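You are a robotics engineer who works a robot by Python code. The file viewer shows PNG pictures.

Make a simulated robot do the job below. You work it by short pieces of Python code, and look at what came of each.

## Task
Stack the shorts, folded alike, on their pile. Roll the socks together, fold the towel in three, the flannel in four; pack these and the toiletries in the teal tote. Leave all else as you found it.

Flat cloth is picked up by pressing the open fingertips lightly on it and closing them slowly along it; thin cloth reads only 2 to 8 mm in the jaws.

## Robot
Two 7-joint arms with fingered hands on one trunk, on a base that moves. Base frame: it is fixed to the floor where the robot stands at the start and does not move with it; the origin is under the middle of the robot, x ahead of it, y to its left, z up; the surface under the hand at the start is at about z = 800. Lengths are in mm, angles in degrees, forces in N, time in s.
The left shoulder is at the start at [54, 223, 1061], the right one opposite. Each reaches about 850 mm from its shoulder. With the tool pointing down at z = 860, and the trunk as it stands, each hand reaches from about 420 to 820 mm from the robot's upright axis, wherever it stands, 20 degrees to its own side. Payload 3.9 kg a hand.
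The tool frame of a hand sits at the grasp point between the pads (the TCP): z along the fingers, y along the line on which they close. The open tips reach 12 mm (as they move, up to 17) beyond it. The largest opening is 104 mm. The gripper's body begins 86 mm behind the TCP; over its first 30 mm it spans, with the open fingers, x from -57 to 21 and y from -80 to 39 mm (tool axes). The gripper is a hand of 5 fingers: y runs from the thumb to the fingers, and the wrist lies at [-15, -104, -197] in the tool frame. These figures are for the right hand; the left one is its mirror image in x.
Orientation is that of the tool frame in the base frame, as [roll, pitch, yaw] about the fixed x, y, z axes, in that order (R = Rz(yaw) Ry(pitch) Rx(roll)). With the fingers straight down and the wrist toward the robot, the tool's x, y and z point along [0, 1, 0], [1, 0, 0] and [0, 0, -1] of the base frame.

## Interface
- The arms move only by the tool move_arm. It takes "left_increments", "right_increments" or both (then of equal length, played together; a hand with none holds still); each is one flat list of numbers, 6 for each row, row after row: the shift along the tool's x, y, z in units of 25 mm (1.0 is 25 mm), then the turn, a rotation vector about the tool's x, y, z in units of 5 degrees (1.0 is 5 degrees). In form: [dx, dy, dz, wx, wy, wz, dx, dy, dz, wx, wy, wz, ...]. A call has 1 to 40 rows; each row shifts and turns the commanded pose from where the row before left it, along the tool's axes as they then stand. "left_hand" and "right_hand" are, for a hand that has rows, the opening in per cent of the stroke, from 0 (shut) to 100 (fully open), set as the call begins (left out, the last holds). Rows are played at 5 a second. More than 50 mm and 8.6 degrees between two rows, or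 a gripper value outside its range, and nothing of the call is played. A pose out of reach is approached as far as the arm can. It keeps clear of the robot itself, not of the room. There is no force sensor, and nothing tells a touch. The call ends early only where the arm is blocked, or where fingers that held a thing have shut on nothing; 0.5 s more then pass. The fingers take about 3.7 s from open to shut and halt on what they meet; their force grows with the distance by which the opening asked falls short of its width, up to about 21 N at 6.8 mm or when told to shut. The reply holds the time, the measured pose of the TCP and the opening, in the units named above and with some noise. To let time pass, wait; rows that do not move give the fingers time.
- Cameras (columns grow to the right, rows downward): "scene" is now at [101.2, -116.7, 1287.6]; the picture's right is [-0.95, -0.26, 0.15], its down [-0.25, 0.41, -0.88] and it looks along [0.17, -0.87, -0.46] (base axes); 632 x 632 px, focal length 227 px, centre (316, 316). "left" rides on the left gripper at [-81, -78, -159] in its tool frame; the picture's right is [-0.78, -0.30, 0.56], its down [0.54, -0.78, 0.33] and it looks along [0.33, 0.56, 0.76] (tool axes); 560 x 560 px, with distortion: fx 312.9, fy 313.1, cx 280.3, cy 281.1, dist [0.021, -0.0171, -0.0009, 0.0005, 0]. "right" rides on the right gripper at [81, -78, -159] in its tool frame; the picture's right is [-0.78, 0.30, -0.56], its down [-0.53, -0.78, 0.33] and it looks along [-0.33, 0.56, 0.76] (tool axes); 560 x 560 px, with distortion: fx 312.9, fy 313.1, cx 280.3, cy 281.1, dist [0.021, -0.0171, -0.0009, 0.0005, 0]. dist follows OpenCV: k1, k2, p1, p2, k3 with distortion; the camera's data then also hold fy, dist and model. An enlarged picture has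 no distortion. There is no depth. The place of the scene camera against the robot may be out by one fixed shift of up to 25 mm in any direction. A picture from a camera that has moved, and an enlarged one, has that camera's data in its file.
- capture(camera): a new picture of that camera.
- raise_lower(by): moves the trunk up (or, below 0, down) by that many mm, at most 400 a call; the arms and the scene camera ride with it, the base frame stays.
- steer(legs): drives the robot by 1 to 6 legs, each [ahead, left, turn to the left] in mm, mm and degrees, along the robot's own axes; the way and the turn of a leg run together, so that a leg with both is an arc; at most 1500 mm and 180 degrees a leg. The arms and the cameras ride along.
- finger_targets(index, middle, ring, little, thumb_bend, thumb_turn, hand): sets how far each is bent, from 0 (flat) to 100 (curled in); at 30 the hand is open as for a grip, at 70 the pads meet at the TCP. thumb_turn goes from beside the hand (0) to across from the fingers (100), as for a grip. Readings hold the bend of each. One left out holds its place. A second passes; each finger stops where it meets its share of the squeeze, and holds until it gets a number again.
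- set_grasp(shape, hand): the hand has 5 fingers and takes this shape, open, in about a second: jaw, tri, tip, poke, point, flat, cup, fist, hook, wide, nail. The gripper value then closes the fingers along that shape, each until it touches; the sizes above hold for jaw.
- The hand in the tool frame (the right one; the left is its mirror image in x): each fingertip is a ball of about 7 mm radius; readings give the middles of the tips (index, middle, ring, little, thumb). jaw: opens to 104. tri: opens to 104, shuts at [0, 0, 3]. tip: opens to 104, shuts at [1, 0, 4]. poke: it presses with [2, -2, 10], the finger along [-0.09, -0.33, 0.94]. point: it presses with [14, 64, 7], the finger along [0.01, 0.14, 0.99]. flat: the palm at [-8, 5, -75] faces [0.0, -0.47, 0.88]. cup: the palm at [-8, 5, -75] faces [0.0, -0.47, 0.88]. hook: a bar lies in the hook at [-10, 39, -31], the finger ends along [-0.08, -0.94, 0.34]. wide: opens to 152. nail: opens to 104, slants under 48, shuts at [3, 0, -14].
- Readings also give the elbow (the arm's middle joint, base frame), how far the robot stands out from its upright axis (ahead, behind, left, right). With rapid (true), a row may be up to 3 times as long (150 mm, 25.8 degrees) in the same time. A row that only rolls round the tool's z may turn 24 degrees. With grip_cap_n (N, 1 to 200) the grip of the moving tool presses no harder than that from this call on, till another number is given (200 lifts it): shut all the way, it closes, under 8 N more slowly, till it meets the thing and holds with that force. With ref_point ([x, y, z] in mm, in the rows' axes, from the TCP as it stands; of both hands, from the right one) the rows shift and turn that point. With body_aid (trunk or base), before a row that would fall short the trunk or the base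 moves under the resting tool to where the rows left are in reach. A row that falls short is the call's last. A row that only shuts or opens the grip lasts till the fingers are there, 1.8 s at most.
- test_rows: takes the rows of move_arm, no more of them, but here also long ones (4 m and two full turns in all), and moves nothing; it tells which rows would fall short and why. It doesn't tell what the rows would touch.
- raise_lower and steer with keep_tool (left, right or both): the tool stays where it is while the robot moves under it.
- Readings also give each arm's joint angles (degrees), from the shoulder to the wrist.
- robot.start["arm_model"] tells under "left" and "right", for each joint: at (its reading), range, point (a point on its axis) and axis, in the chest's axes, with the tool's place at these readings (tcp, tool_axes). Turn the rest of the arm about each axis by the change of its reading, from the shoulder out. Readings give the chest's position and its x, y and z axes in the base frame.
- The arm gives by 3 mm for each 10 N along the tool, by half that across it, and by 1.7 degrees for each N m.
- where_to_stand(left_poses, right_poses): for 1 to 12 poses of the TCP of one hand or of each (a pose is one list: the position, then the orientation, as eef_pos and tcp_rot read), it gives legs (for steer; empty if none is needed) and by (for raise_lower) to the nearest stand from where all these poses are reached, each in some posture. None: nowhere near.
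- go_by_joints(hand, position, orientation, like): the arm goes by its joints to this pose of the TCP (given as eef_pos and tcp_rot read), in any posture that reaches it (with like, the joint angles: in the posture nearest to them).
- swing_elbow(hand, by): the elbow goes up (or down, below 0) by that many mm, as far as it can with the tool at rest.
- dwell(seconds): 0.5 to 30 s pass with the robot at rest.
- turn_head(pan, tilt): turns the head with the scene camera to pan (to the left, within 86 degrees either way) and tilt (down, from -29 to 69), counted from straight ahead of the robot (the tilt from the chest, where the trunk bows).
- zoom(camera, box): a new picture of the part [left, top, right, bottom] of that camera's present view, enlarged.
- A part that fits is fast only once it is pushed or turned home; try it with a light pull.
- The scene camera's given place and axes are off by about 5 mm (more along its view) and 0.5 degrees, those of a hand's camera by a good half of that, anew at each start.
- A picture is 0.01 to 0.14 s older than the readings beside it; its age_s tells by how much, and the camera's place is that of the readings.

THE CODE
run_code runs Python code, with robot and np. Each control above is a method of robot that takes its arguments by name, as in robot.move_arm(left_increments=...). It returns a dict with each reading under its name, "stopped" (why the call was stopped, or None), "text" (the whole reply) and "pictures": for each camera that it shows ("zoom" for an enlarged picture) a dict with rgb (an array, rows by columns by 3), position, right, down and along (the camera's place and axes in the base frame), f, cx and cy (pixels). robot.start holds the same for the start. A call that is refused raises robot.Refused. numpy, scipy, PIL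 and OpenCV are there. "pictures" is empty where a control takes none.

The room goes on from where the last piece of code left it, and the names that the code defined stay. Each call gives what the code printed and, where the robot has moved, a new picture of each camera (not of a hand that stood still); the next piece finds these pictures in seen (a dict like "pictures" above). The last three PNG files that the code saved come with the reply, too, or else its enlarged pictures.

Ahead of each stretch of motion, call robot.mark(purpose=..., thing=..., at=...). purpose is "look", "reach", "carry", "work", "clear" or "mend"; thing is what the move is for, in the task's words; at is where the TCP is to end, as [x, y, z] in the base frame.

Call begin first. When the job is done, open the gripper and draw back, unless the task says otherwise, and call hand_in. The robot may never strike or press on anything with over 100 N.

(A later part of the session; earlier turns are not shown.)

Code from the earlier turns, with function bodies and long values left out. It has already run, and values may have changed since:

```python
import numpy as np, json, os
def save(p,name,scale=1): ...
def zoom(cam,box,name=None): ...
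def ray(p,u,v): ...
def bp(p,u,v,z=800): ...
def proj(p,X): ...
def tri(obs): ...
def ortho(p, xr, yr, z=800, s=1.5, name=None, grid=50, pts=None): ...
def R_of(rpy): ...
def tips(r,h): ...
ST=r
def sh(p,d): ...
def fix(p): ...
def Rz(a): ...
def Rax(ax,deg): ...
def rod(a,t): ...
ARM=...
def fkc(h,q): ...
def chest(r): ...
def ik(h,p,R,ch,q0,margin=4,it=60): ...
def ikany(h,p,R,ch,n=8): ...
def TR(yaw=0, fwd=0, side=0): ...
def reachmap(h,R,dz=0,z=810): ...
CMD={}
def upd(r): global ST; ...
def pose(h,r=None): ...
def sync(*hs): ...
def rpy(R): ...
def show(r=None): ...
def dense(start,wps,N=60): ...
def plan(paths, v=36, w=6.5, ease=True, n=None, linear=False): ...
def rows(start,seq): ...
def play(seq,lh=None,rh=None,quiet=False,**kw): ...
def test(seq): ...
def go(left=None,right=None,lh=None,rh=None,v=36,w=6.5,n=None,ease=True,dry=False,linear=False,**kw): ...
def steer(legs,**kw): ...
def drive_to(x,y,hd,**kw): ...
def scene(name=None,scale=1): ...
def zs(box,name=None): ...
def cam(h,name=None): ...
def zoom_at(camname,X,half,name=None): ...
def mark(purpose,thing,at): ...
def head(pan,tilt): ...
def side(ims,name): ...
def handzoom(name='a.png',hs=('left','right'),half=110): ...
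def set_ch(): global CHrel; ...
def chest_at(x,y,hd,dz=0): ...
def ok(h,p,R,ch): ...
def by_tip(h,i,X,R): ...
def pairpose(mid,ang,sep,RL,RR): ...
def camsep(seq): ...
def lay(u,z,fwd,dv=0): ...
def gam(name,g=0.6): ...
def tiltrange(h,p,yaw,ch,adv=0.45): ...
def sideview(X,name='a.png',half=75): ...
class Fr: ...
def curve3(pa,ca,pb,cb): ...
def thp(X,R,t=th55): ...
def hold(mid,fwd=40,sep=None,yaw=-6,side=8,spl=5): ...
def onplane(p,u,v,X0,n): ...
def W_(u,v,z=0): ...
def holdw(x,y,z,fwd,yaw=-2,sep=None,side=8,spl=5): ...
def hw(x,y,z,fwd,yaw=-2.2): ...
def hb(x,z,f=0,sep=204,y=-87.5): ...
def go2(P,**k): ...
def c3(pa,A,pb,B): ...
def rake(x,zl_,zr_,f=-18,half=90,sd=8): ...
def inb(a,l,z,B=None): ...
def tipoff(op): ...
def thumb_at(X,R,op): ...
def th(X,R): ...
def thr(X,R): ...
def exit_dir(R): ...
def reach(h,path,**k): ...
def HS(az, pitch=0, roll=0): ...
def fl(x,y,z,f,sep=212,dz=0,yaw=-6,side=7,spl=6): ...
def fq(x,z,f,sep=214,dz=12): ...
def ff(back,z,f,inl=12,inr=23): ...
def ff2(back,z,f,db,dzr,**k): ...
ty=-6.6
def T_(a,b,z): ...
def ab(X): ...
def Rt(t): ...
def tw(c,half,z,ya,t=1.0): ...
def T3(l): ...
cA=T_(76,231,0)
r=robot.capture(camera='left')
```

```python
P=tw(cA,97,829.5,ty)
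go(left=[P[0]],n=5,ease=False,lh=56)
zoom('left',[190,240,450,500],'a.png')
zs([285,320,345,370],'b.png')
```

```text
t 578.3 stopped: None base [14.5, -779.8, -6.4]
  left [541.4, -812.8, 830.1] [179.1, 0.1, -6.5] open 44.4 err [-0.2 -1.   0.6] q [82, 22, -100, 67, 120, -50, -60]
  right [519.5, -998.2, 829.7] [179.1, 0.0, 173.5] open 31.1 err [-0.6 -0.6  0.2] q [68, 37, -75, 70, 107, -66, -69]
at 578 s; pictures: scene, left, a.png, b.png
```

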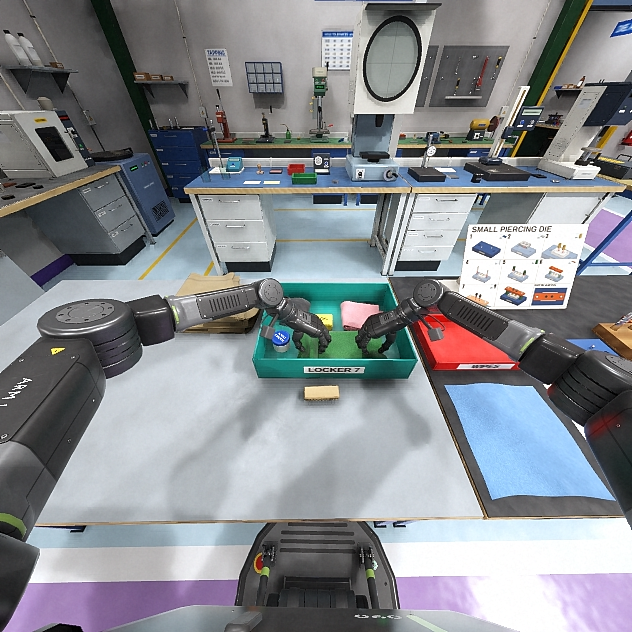

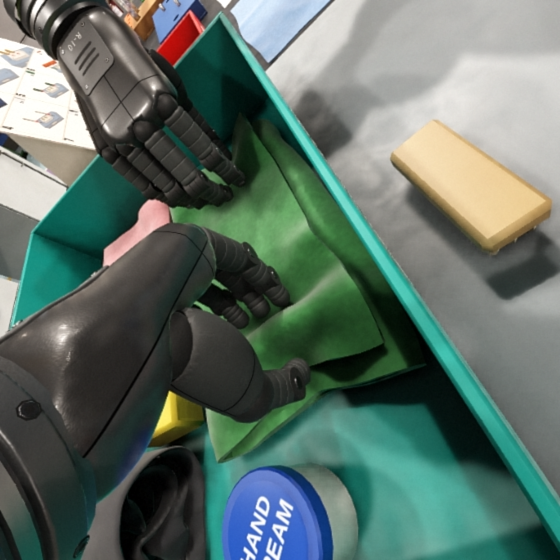

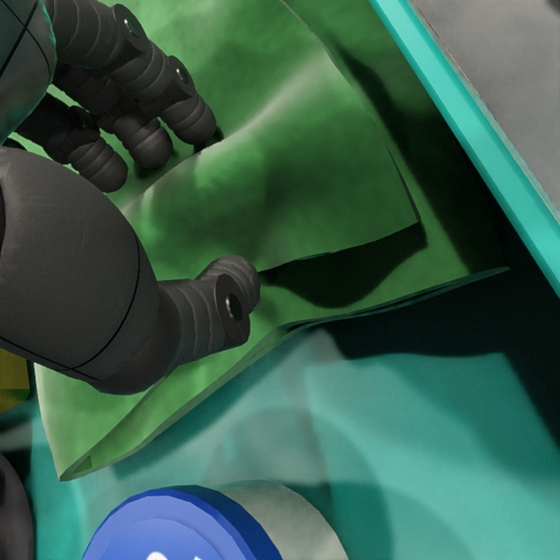

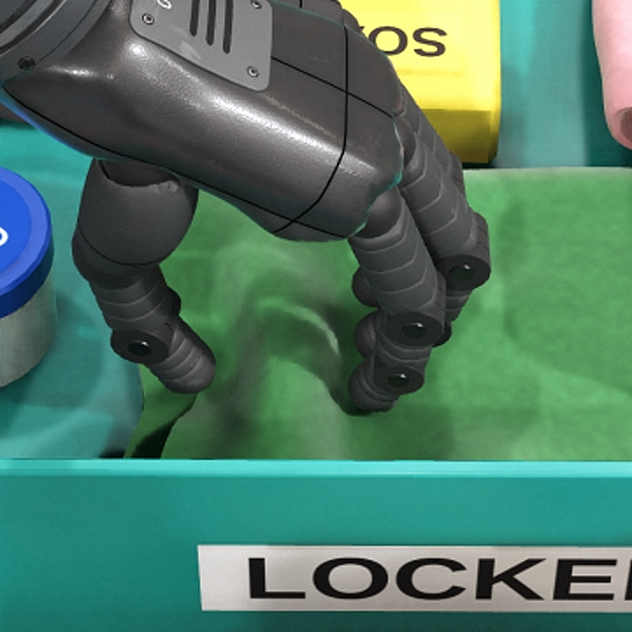

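```python
PL=tw(cA,97,925,ty)[0];PR=tw(cA,90,925,ty)[1]
mark('clear','towel',PR[0])
go(left=[PL],right=[PR],v=28)
zs([270,290,410,410],'a.png')
```

```text
t 579.9 stopped: None base [14.5, -779.8, -6.4]
  left [541.1, -813.4, 925.1] [179.1, 0.1, -6.5] open 57.4 err [-0.5 -1.6  0.1] q [92, 25, -99, 74, 122, -55, -53]
  right [519.6, -998.2, 925.8] [179.1, 0.0, 173.4] open 45.1 err [-0.5 -0.6  0.8] q [77, 40, -74, 76, 110, -72, -60]
at 580 s; pictures: scene, right, left, a.png
```

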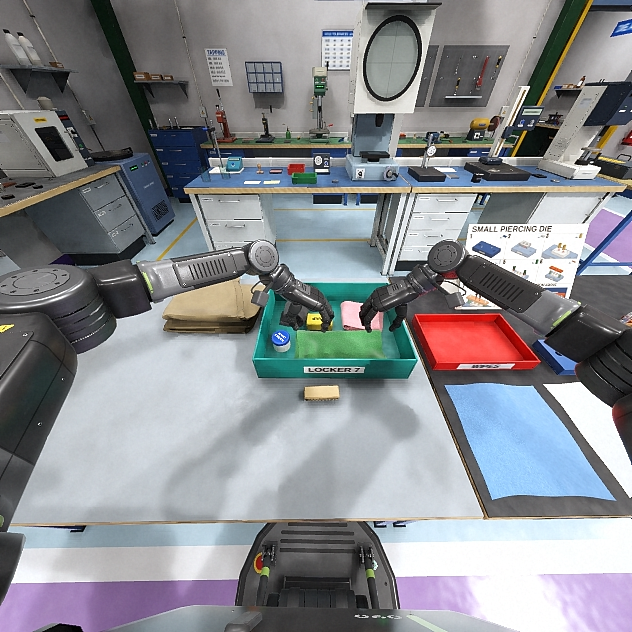

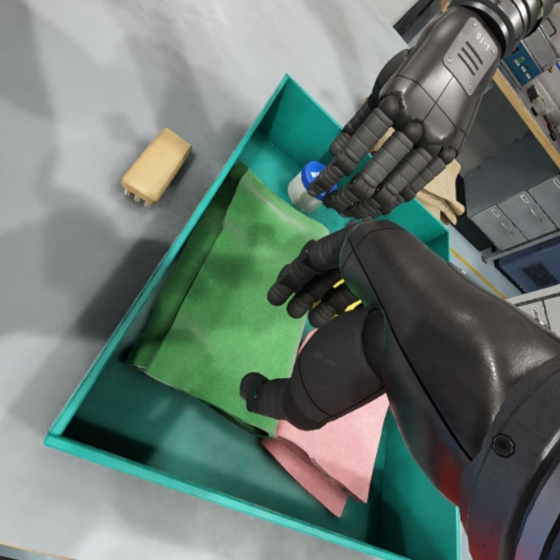

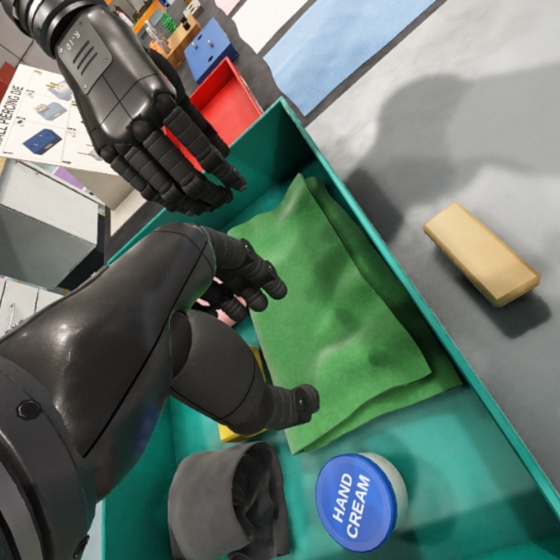

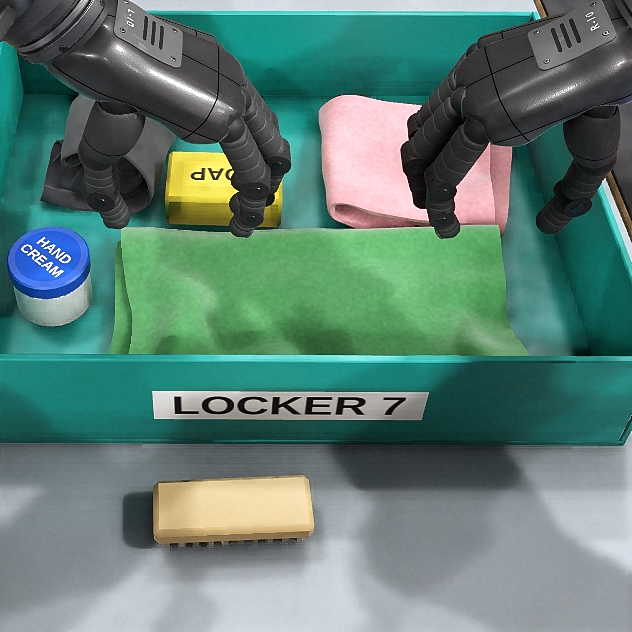

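```python
zl=zoom('left',[200,160,500,460],'a.png')
zr=zoom('right',[80,120,400,440],'b.png')
pl=cam('left');pr=cam('right');ps=zs([290,370,350,420],'c.png')
for nm,(p,uv,z) in dict(nl_low=(pl,(462,385),808),nl_top=(pl,(431,374),822),fl=(pl,(294,454),812),nr_top=(pl,(301,174),822),nr_low=(pr,(127,361),810),nr_top2=(pr,(146,371),820),fr=(pr,(275,436),818)).items():
    print(nm,np.round(ab(bp(p,*uv,z)),1))
```

```text
nl_low [  9.  90. 808.]
nl_top [ 22. 103. 822.]
fl [161.  92. 812.]
nr_top [ 34. 371. 822.]
nr_low [ 17. 346. 810.]
nr_top2 [ 32. 349. 820.]
fr [161. 351. 818.]
at 580 s; pictures: a.png, b.png, c.png
```

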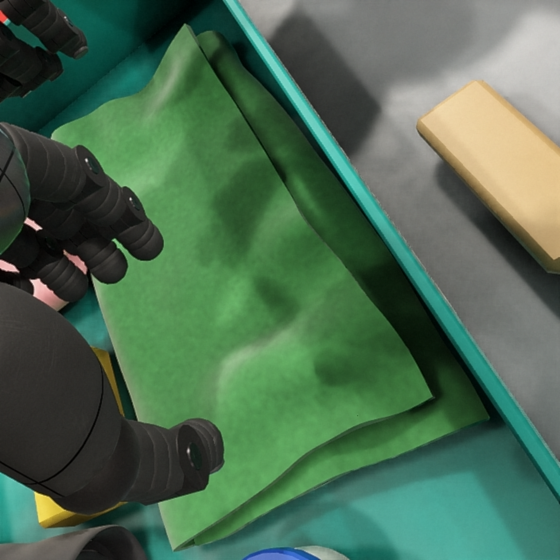

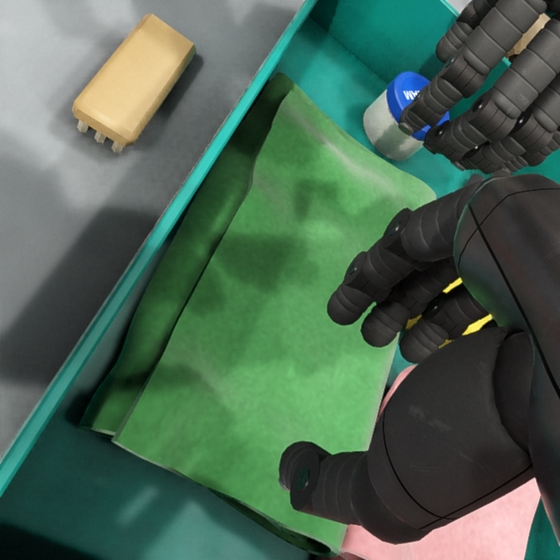

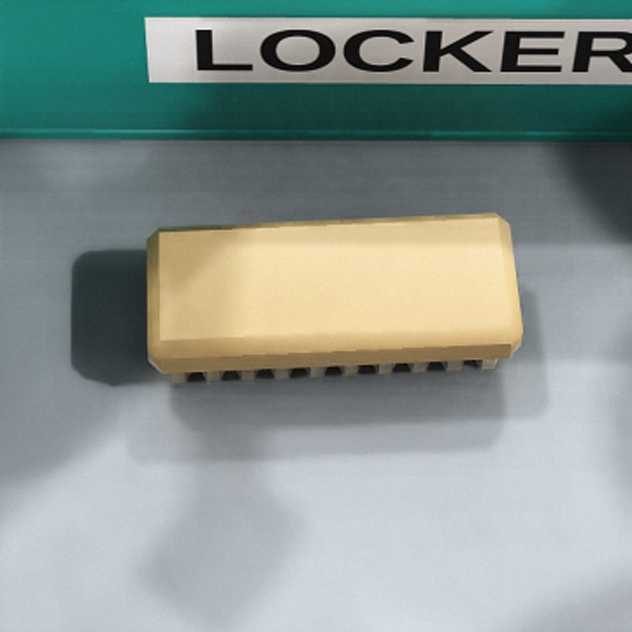

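```python
zl=zoom('left',[400,185,560,345],'a.png')
zr=zoom('right',[100,110,210,220],'b.png')
```

```text
at 580 s; pictures: a.png, b.png
```

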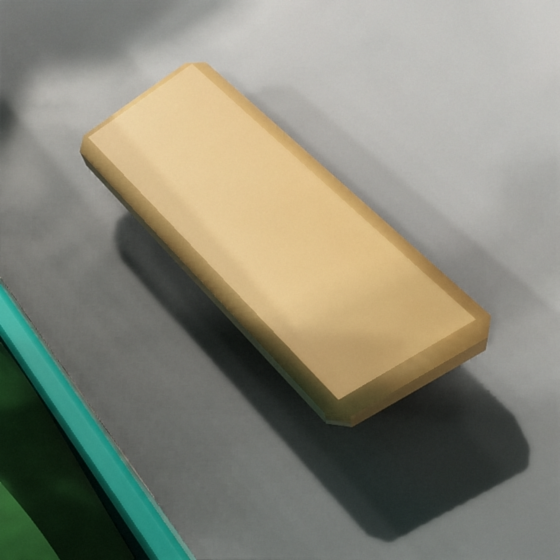

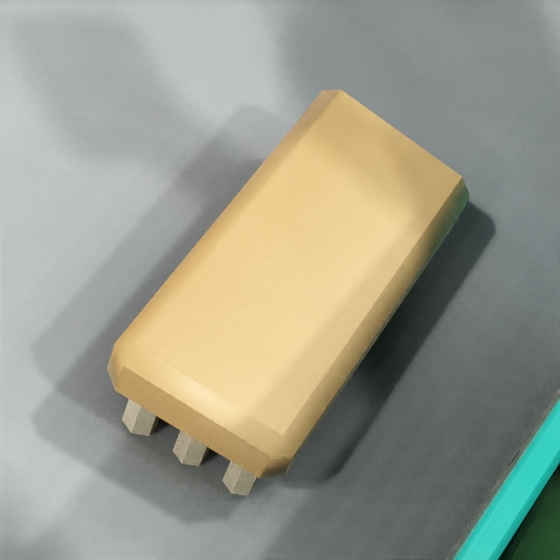

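```python
C=[]
for l in [[(zl,476,319),(zr,340,90),(ps,161,341)],[(zl,338,399),(zr,462,177),(ps,161,231)],[(zl,89,137),(zr,281,435),(ps,497,217)],[(zl,194,64),(zr,131,349),(ps,506,328)]]:
    o=tri(l);o2=tri(l[:2]);print(np.round(o[0],1),o[1],np.round(o2[0],1),o2[1]);C.append(o[0])
C=np.array(C);cB=C.mean(0);d=(C[0]+C[1]-C[2]-C[3])/2
print(cB,np.linalg.norm(d),np.degrees(np.arctan2(d[1],d[0]))-90,np.linalg.norm(C[1]-C[0]))
o=tri([(zl,486,350),(ps,148,360)]);print('bottom edge',o)
print('bristle bottom',bp(zr,137,435,800),bp(zr,240,495,800))
set_ch();ch=chest_at(*ST['robot x, y, heading'])
for nm,p,R in [('grasp',np.array([cB[0],cB[1]+10,824]),TR(-5,0,0)),('grasp tilt',np.array([cB[0],cB[1]+10,824]),TR(-5,-10,0)),('up',np.array([cB[0],cB[1],930]),TR(-5,0,0)),('place',T_(272,165,830),TR(ty,0,0)),('place up',T_(272,165,930),TR(ty,0,0)),('place2',T_(35,50,830),TR(ty,0,0))]:
    print(nm,p.round(0),ok('right',p,R,ch),ok('left',p,R,ch))
p=zs([260,260,420,400]);
ortho([p],(440,830),(-1130,-640),z=820,s=1.6,name='a.png')
```

```text
[ 396.2 -789.3  828.3] [1.4 2.6 2.6] [ 395.3 -790.6  827.4] [1.4 1.4]
[ 423.7 -791.1  828.6] [1.2 2.5 2.3] [ 422.9 -792.1  827.6] [1.5 1.5]
[ 419.  -873.2  828.2] [1.7 2.4 2.5] [ 418.4 -874.8  827.9] [1.5 1.5]
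[ 391.4 -871.5  826.8] [2.2 2.7 3.6] [ 390.7 -873.9  826.7] [1.2 1.2]
[ 407.6 -831.3  828. ] 82.29269408641326 -3.3092180568288683 27.560478950845543
bottom edge (array([ 397.8, -785.2,  820.9]), array([1.4, 1.4]))
bristle bottom [ 394.2 -870.4  800. ] [ 414.7 -871.1  800. ]
grasp [ 408. -821.  824.] True True
grasp tilt [ 408. -821.  824.] True True
up [ 408. -831.  930.] True True
place [ 733. -865.  830.] False False
place up [ 733. -865.  930.] True False
place2 [ 511. -724.  830.] True True
at 580 s; pictures: a.png
```

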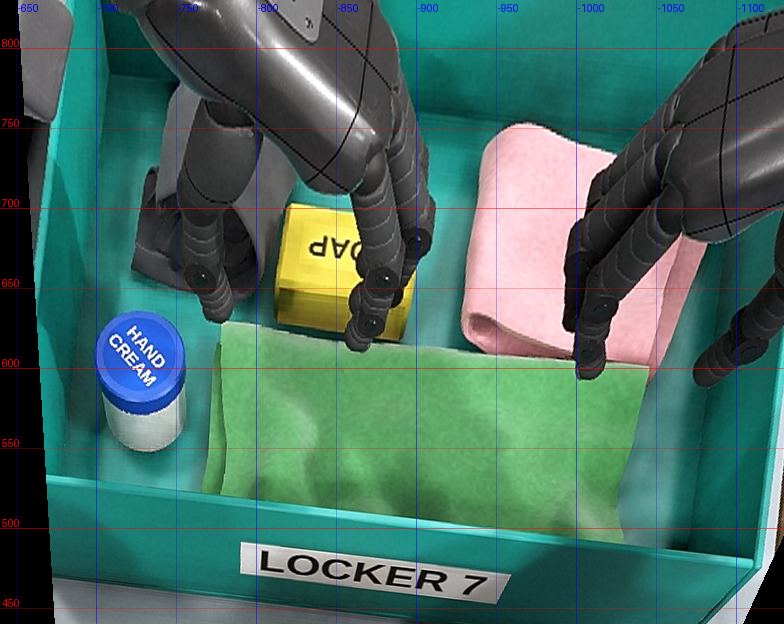

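```python
for f in (0,5,8,10,12,15):
    print(f,'pick',ok('right',np.array([408,-820,820.]),TR(-3.3,f,0),ch),ok('right',np.array([408,-820,920.]),TR(-3.3,f,0),ch),
      'place',[ok('right',T_(a,168,825),TR(ty,f,0),ch) for a in (260,270,275,280,290)])
pz=zs([290,295,380,345],'a.png')
```

```text
0 pick True True place [False, False, False, False, False]
5 pick True True place [True, True, False, False, False]
8 pick True True place [True, True, True, False, False]
10 pick True True place [True, True, True, True, False]
12 pick True True place [True, True, True, True, False]
15 pick True True place [True, True, True, True, True]
at 580 s; pictures: a.png
```

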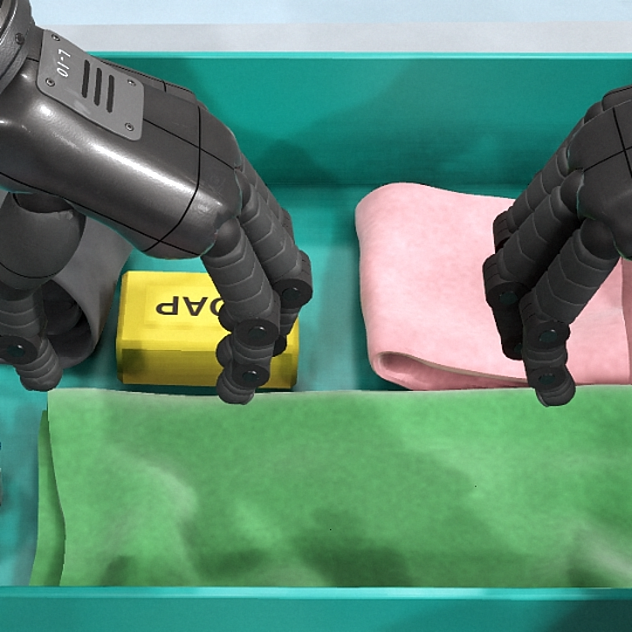

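```python
for nm,(uv,z) in dict(soap_far_l=((126,272),831),soap_far_r=((215,271),831),soap_near_l=((120,334),831),soap_nb_l=((122,384),806),soap_nb_r=((292,388),806),wall_bot=((330,184),805),wall_top=((330,55),888),fl_left=((357,210),825),fl_left2=((368,350),820),fl_far=((400,184),835),sock_r=((132,225),840)).items():
    print(nm,np.round(ab(bp(pz,*uv,z)),1))
zl=zoom('left',[130,370,350,560],'b.png')
zl2=cam('left')
for nm,(uv,z) in dict(soap_fl=((222,441),831),sock=((178,462),850),sock2=((270,442),850)).items():
    print(nm,np.round(ab(bp(zl2,*uv,z)),1))
```

```text
soap_far_l [225. 125. 831.]
soap_far_r [226. 168. 831.]
soap_near_l [184. 123. 831.]
soap_nb_l [175. 124. 806.]
soap_nb_r [173. 204. 806.]
wall_bot [321. 231. 805.]
wall_top [323. 226. 888.]
fl_left [277. 241. 825.]
fl_left2 [184. 239. 820.]
fl_far [286. 262. 835.]
sock_r [249. 128. 840.]
soap_fl [224. 125. 831.]
sock [265. 121. 850.]
sock2 [156. 102. 850.]
at 580 s; pictures: b.png
```

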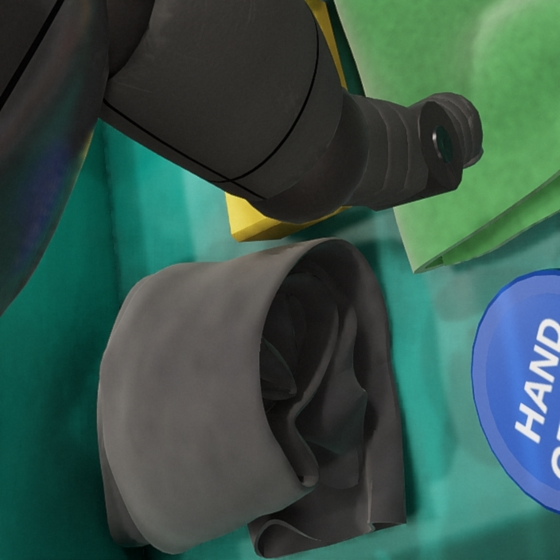

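```python
ph=zoom_at('scene',pose('right')[0]+[0,0,40],22,'a.png')
pl=zoom('left',[100,60,260,220],'b.png')
def toolpt(p,u,v,xt,h='right'):
    P,R=pose(h);a=bp(p,u,v,0.);c=np.array(p['position'],float);d=a-c
    c2=R.T@(c-P);d2=R.T@d;t=(xt-c2[0])/d2[0];return (c2+t*d2).round(1)
print(ST['right_fingertips'])
P,R=pose('right')
for t in tips(ST,'right'): print(proj(ph,t).round(0),proj(pl,t).round(0))
```

```text
[[5.7, 28.8, 3.5], [-10.4, 29.8, 4.0], [-27.9, 29.7, 0.3], [-42.4, 33.4, -12.0], [-0.5, -30.9, 3.0]]
[126. 510.] [489. 427.]
[106. 447.] [445. 470.]
[ 94. 366.] [387. 504.]
[ 74. 266.] [315. 521.]
[446. 486.] [430. 318.]
at 580 s; pictures: a.png, b.png
```

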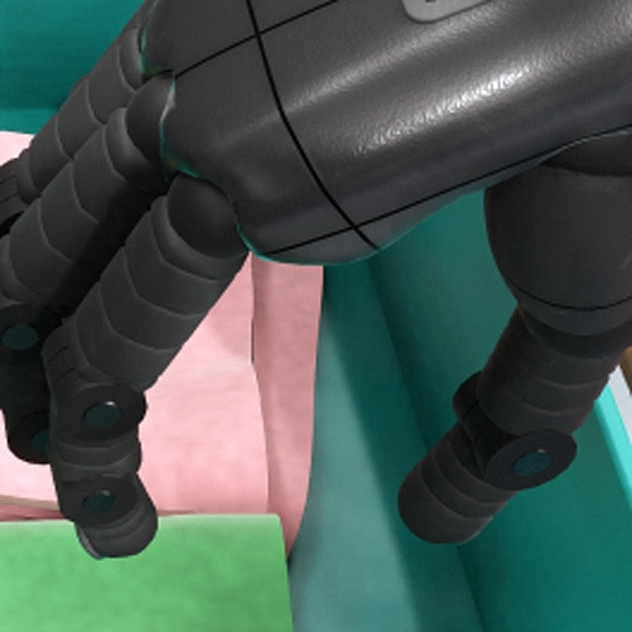

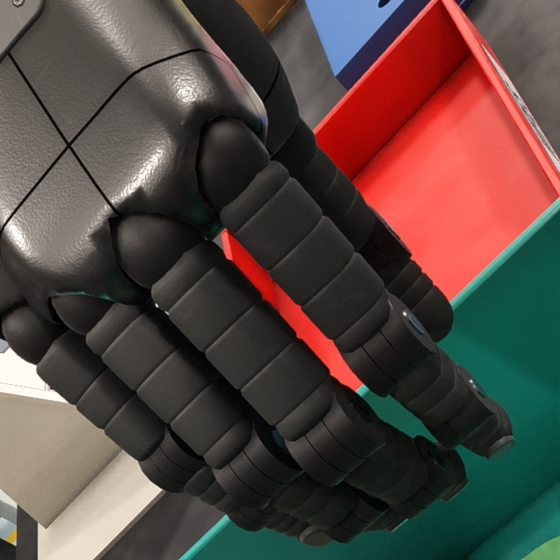

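```python
P,R=pose('right')
for nm,l in dict(iPIP=[(ph,101,413),(pl,415,322)],iDIP=[(ph,96,501),(pl,477,390)],mPIP=[(ph,18,336),(pl,364,413)],mDIP=[(ph,38,440),(pl,437,457)],tIP=[(ph,532,465),(pl,396,245)]).items():
    o=tri(l);print(nm,(R.T@(o[0]-P)).round(1),o[1])
print(toolpt(ph,482,200,0),toolpt(ph,600,390,0),toolpt(ph,505,505,0),toolpt(ph,577,450,5))
```

```text
iPIP [ 17.2  42.  -35.5] [1.4 1.4]
iDIP [ 14.4  37.9 -10.7] [1.7 1.7]
mPIP [ -2.4  53.2 -34.4] [1.3 1.3]
mDIP [-2.1 45.4 -9. ] [1.8 1.8]
tIP [  6.3 -40.9 -12.7] [1.7 1.7]
[  0.  -18.9 -68.1] [  0.  -51.5 -23.1] [  0.  -42.6   7.3] [  5.  -49.  -12.9]
at 580 s; pictures: none, as the robot has not moved
```

```python
yb=-3.3
fB=Rz(yb)@np.array([1.,0,0])
pB=np.array([407.6,-831.3,0])
print(np.round(ab(pB),1))
pRest=inb(430,250,990);RRest=TR(ty-30,0,0)
Lp=[(CMD['left'][0]+[-10,110,30],TR(ty-65,0,0)),(pRest+[15,-35,-5],TR(ty-38,0,0)),(pRest,RRest)]
Rp=[(np.array([465,-925,935.]),TR(45,2,0)),(pB-12*fB+[0,-8,922],TR(5,3,0)),(pB-8*fB+[0,0,885],TR(yb,3,0))]
print(pRest)
print(go(left=Lp,right=Rp,dry=True))
```

```text
[-55. 169.   0.]
[ 469.7 -579.3  990. ]
TEST 15 every row is in reach
left fingertips at the last pose, as now bent (base frame): [[495.0, -607.0, 986.0], [505.0, -593.0, 986.0], [515.0, -579.0, 990.0], [526.0, -569.0, 1002.0], [440.0, -558.0, 987.0]]
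right fingertips at the last pose, as now bent (base frame): [[430.0, -827.0, 882.0], [429.0, -844.0, 882.0], [427.0, -861.0, 886.0], [429.0, -875.0, 898.0], [368.0, -830.0, 880.0]]
{'stopped': None, 'text': 'every row is in reach\nleft fingertips at the last pose, as now bent (base frame): [[495.0, -607.0, 986.0], [505.0, -593.0, 986.0], [515.0, -579.0, 990.0], [526.0, -569.0, 1002.0], [440.0, -558.0, 987.0]]\nright fingertips at the last pose, as now bent (base frame): [[430.0, -827.0, 882.0], [429.0, -844.0, 882.0], [427.0, -861.0, 886.0], [429.0, -875.0, 898.0], [368.0, -830.0, 880.0]]', 'every row is in reach': '', 'left fingertips at the last pose, as now bent (base frame)': [[495.0, -607.0, 986.0], [505.0, -593.0, 986.0], [515.0, -579.0, 990.0], [526.0, -569.0, 1002.0], [440.0, -558.0, 987.0]], 'right fingertips at the last pose, as now bent (base frame)': [[430.0, -827.0, 882.0], [429.0, -844.0, 882.0], [427.0, -861.0, 886.0], [429.0, -875.0, 898.0], [368.0, -830.0, 880.0]], 'pictures': {}}
at 580 s; pictures: scene
```

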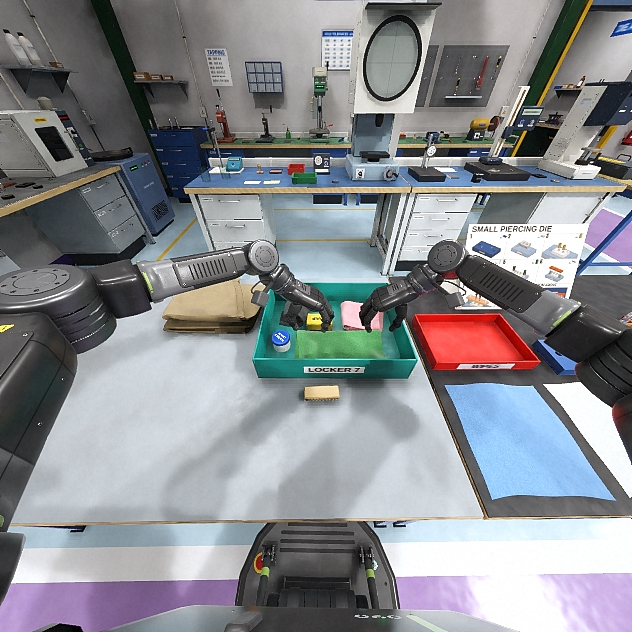

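```python
mark('reach','nail brush',pB+[0,0,824])
r=upd(robot.set_grasp(shape='tip',hand='right'))
print(ST['right_fingertips'],ST['right_opening'])
ph=zoom_at('scene',pose('right')[0]+[0,0,40],30,'a.png')
Rp[-1]=(pB-9*fB+[0,0,895],TR(yb,3,0))
go(left=Lp,right=Rp,lh=100,rh=56)
print(ST['right_fingertips'])
cam('left','b.png')
```

```text
[[0.0, 55.2, 2.7], [-9.1, -4.2, -42.7], [-25.6, -7.9, -51.6], [-36.0, -9.3, -58.9], [0.6, -58.7, 1.9]] 92.8
t 586.9 stopped: None base [14.5, -779.8, -6.4]
  left [469.3, -580.0, 990.2] [-179.8, -0.1, 53.4] open 101.8 err [-0.4 -0.7  0.2] q [120, 71, -118, 123, 81, -49, 26]
  right [398.5, -831.6, 895.2] [176.9, -0.2, 86.9] open 57.0 err [-0.1 -0.8  0.2] q [71, 23, -88, 125, 30, -99, 92]
[[-0.3, 35.5, 4.0], [-9.2, -4.0, -46.6], [-25.3, -6.6, -55.4], [-36.5, -8.5, -61.1], [0.1, -35.7, 2.6]]
at 587 s; pictures: scene, right, left, a.png, b.png
```

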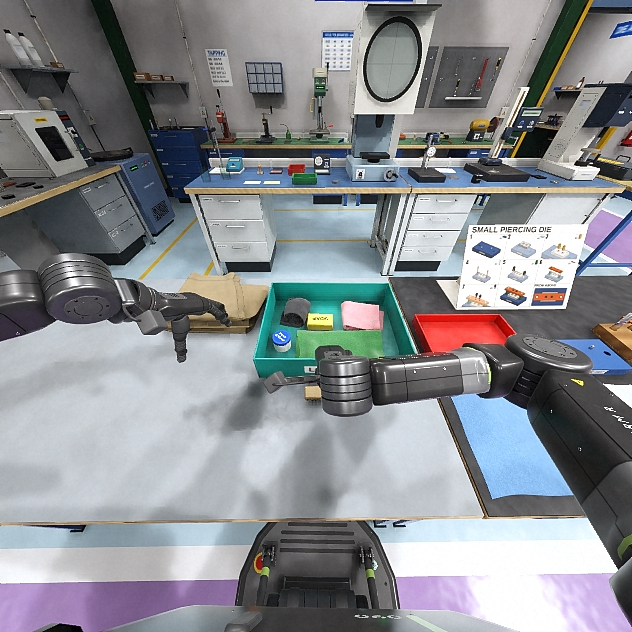

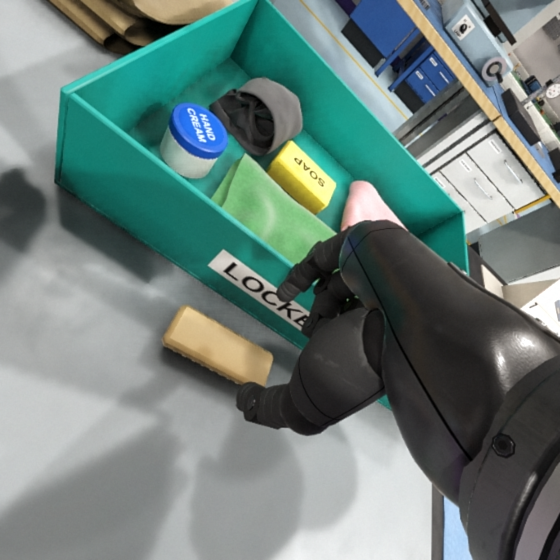

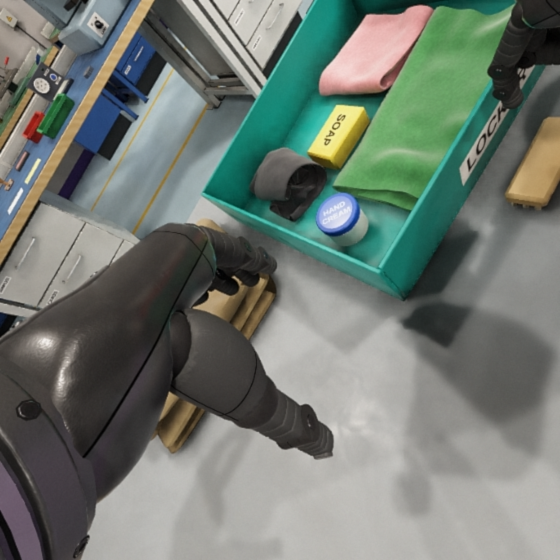

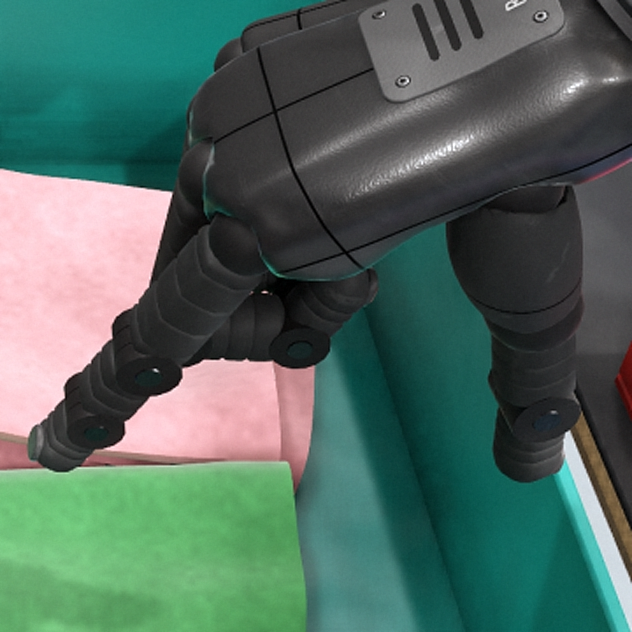

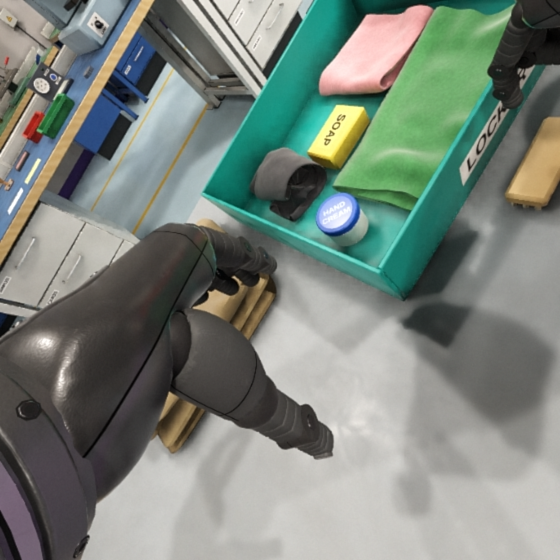

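```python
zl=zoom('left',[430,0,560,130],'a.png')
zr=zoom('right',[150,200,390,440],'b.png')
print(ARM['right']['rng'])
print(reach('right',[(pB-7*fB+[0,0,824],TR(yb,3,0))]))
```

```text
[[ -66.  170.]
 [ -23.  147.]
 [-147.  147.]
 [   2.  144.]
 [-164.  164.]
 [-115.  115.]
 [-172.  172.]]
(4, 'every row is in reach')
at 587 s; pictures: scene, a.png, b.png
```

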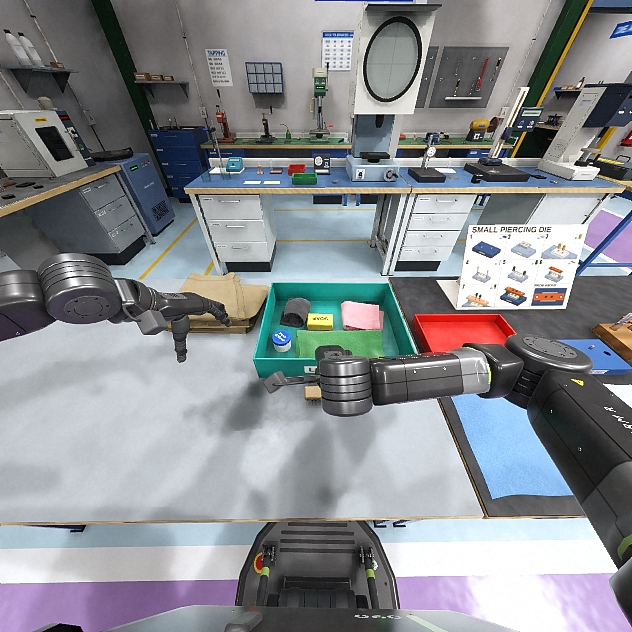

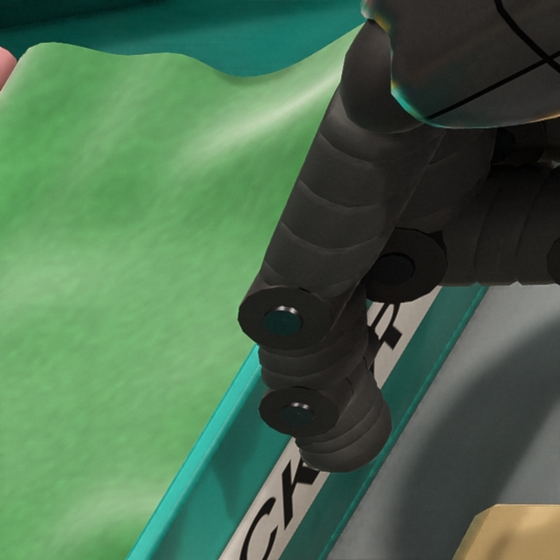

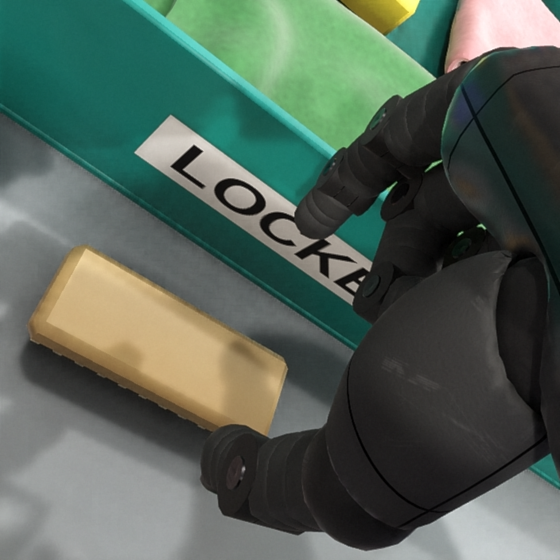

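```python
P,R=pose('right')
for nm,l in dict(iPIP=[(zl,283,319),(zr,378,118)],iDIP=[(zl,297,415),(zr,332,165)],mPIP=[(zl,395,267),(zr,400,193)]).items():
    o=tri(l);print(nm,(R.T@(o[0]-P)).round(1),np.round(ab(o[0]),1),o[1])
print('rim outer',[np.round(ab(bp(zr,*uv,888)),1) for uv in [(135,0),(325,160)]],[np.round(ab(bp(zl,*uv,888)),1) for uv in [(152,558),(258,378)]])
print('wall foot',[np.round(ab(bp(zr,*uv,800)),1) for uv in [(0,112),(352,350)]])
B=np.array([bp(zr,*uv,828) for uv in [(85,253),(283,365),(45,320)]]);print(B.round(1),[np.round(ab(b),1) for b in B])
print('centre',((B[1]+B[2])/2).round(1))
print([np.round(ab(t),1) for t in tips(ST,'right')])
```

```text
iPIP [ 13.4  44.6 -36. ] [-22. 154. 934.] [1. 1.]
iDIP [  9.7  43.  -11.2] [-22. 158. 909.] [0.4 0.4]
mPIP [ -2.7  33.6 -30.2] [-32. 171. 927.] [0.9 0.9]
rim outer [array([ -0.,  89., 888.]), array([ -3., 164., 888.])] [array([ -2., 141., 888.]), array([ -1., 186., 888.])]
wall foot [array([ -4.,  73., 800.]), array([ -1., 248., 800.])]
[[ 421.5 -787.4  828. ]
 [ 417.8 -869.1  828. ]
 [ 395.9 -785.2  828. ]] [array([-46., 124., 828.]), array([-40., 205., 828.]), array([-72., 124., 828.])]
centre [ 406.8 -827.1  828. ]
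[array([-28., 168., 893.]), array([-70., 180., 941.]), array([-72., 196., 950.]), array([-73., 207., 956.]), array([-99., 172., 891.])]
at 587 s; pictures: none, as the robot has not moved
```

```python
pB=np.array([407.2,-829.5,0]);RB=TR(yb,3,0)
mark('reach','nail brush',pB+[0,0,824.5])
go(right=[(pB-6*fB+[0,0,860],RB),(pB-6*fB+[0,0,824.5],RB)],v=20)
zr=zoom('right',[170,230,390,450],'a.png')
print([t.round(1) for t in tips(ST,'right')])
```

```text
t 588.6 stopped: None base [14.5, -779.8, -6.4]
  left [469.2, -579.9, 990.1] [-179.8, -0.1, 53.4] open 101.8 err [-0.5 -0.6  0.1] q [120, 71, -119, 123, 81, -49, 26]
  right [400.5, -829.7, 823.8] [176.9, -0.2, 86.9] open 57.0 err [-0.7 -0.5 -0.7] q [65, 23, -95, 119, 20, -92, 94]
[array([ 436.1, -831.9,  821.7]), array([ 393.5, -838.7,  870.1]), array([ 389.5, -854.6,  878.7]), array([ 386.7, -865.7,  884.2]), array([ 365.1, -827.7,  819.3])]
at 589 s; pictures: scene, right, a.png
```

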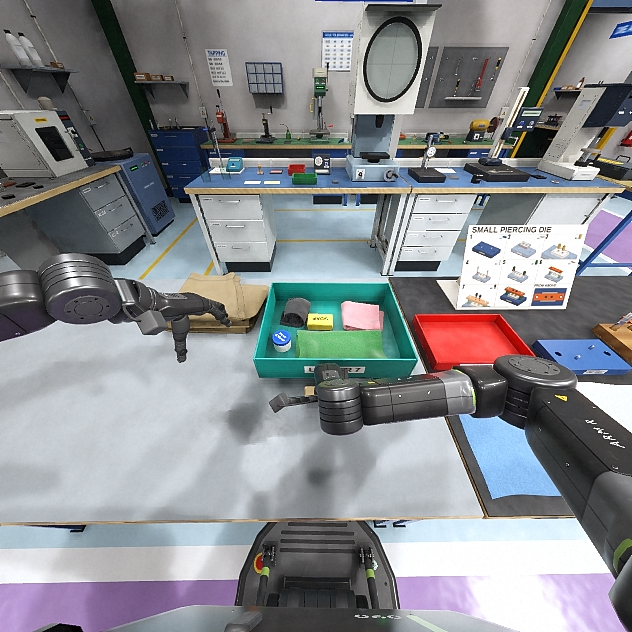

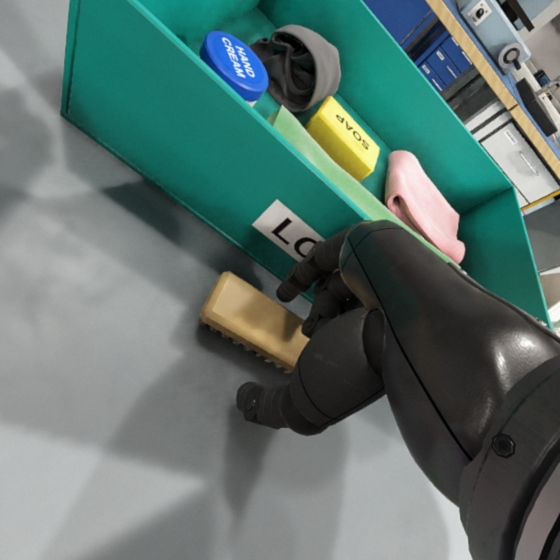

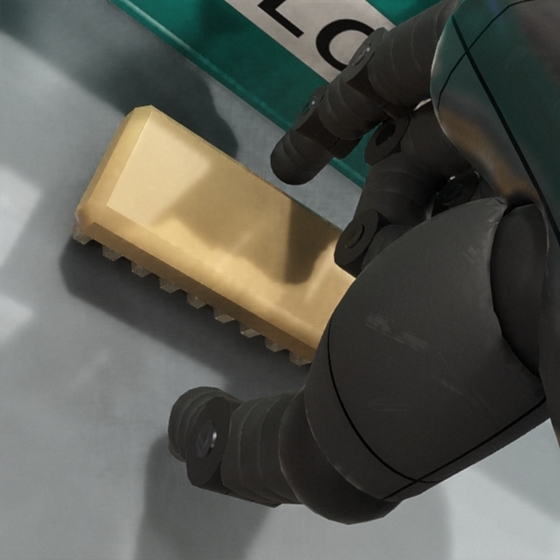

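```python
go(right=[(pB-0.5*fB+[0,0,825.3],RB)],n=5,ease=False,rh=0,grip_cap_n=10)
zr=zoom('right',[170,230,390,450],'a.png')
print([t.round(1) for t in tips(ST,'right')],ST['right_fingertips'])
```

```text
t 590.1 stopped: None base [14.5, -779.8, -6.4]
  left [469.1, -579.9, 990.1] [-179.8, -0.1, 53.4] open 101.8 err [-0.6 -0.6  0.1] q [120, 71, -119, 123, 81, -49, 26]
  right [406.4, -829.5, 825.2] [176.9, -0.2, 86.9] open 29.4 err [-0.3 -0.  -0.1] q [65, 23, -94, 118, 21, -91, 93]
[array([ 426.1, -830.5,  821.9]), array([ 398.8, -838.4,  872.5]), array([ 395. , -854.1,  880.9]), array([ 393.1, -865.2,  886.5]), array([ 381.9, -827.8,  821.3])] [[0.1, 19.5, 4.4], [-9.1, -4.5, -47.6], [-25.0, -7.0, -56.2], [-36.2, -8.0, -62.0], [0.4, -24.7, 2.6]]
at 590 s; pictures: scene, right, a.png
```

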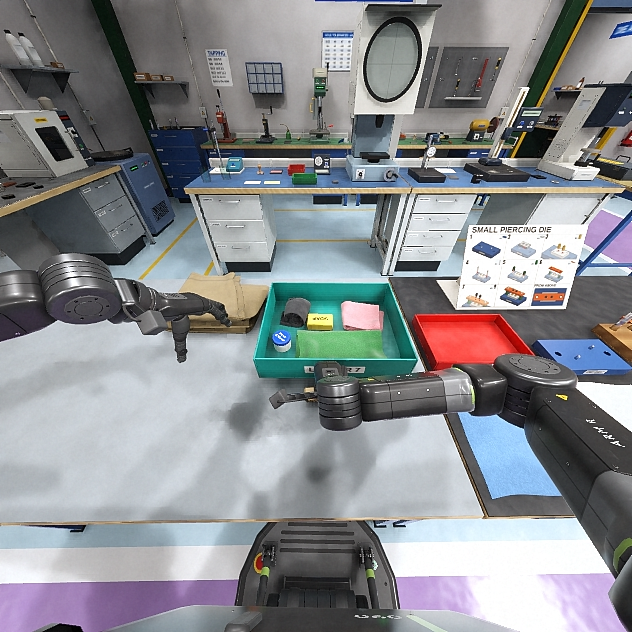

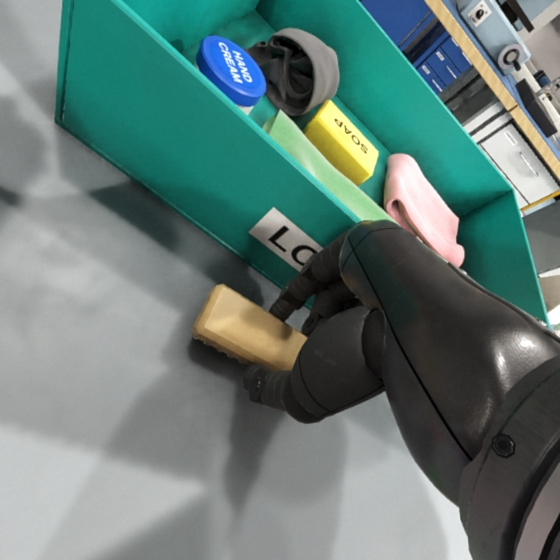

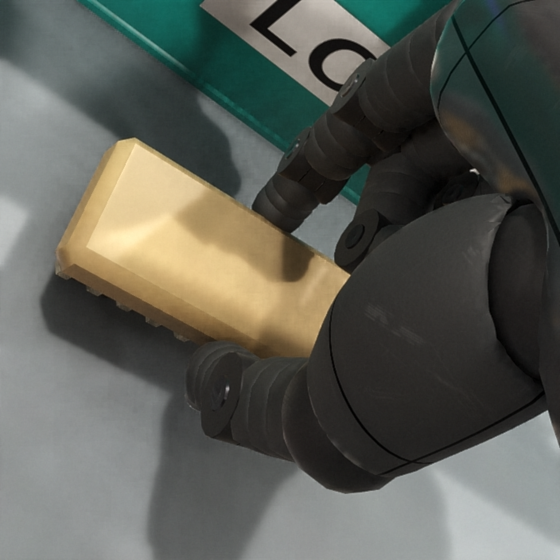

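```python
RP=TR(ty,9,0)
path=[(pB-1*fB+[0,0,880],RB),(pB+8*fB+[0,0,930],RB),(T_(60,174,942),TR(-4.5,5,0)),(T_(235,182,925),RP),(T_(273,184,885),RP)]
print(reach('right',path+[(T_(275,184,831),RP)]))
mark('carry','nail brush',T_(274,184,831))
go(right=path[:1],v=18)
zr=zoom('right',[170,230,390,450],'a.png')
```

```text
(14, 'every row is in reach')
t 591.5 stopped: None base [14.5, -779.8, -6.4]
  left [469.2, -579.9, 990.1] [-179.8, -0.1, 53.4] open 101.8 err [-0.5 -0.6  0.1] q [120, 71, -118, 123, 81, -49, 26]
  right [405.6, -830.0, 880.1] [176.9, -0.2, 86.9] open 28.3 err [-0.6 -0.6  0.1] q [70, 23, -89, 123, 28, -97, 92]
at 592 s; pictures: scene, right, a.png
```

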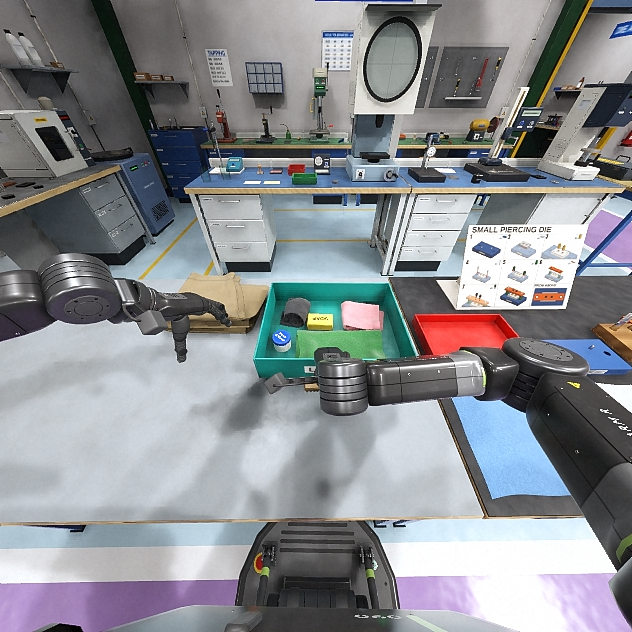

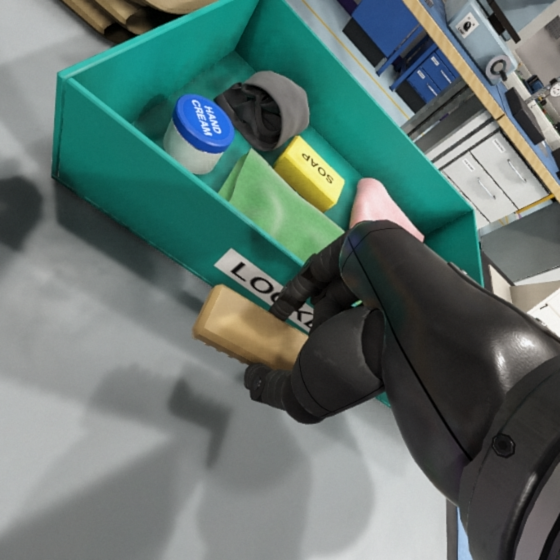

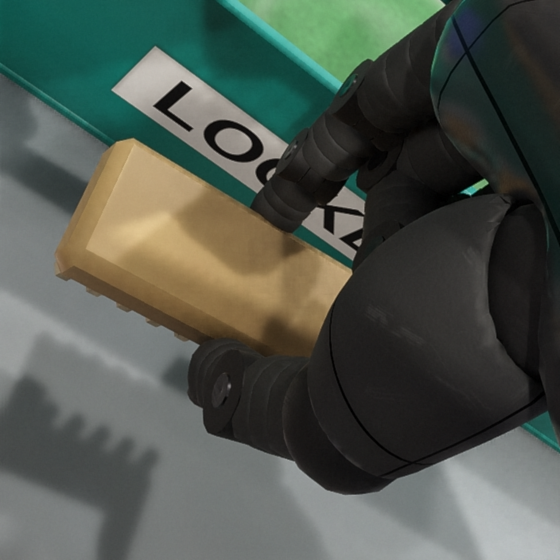

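```python
go(right=path[1:],v=30)
zr=zoom('right',[130,170,410,450],'a.png')
zs([280,280,370,350],'b.png')
zl=zoom('left',[230,20,430,220],'c.png')
```

```text
t 595.0 stopped: None base [14.5, -779.8, -6.4]
  left [469.3, -580.0, 990.1] [-179.8, -0.1, 53.4] open 101.8 err [-0.4 -0.7  0.1] q [120, 71, -119, 123, 80, -49, 26]
  right [731.6, -885.3, 885.3] [171.1, 0.1, 83.6] open 29.0 err [ 0.1 -1.1  0.3] q [78, 1, -79, 40, 38, -52, 51]
at 595 s; pictures: scene, right, a.png, b.png, c.png
```

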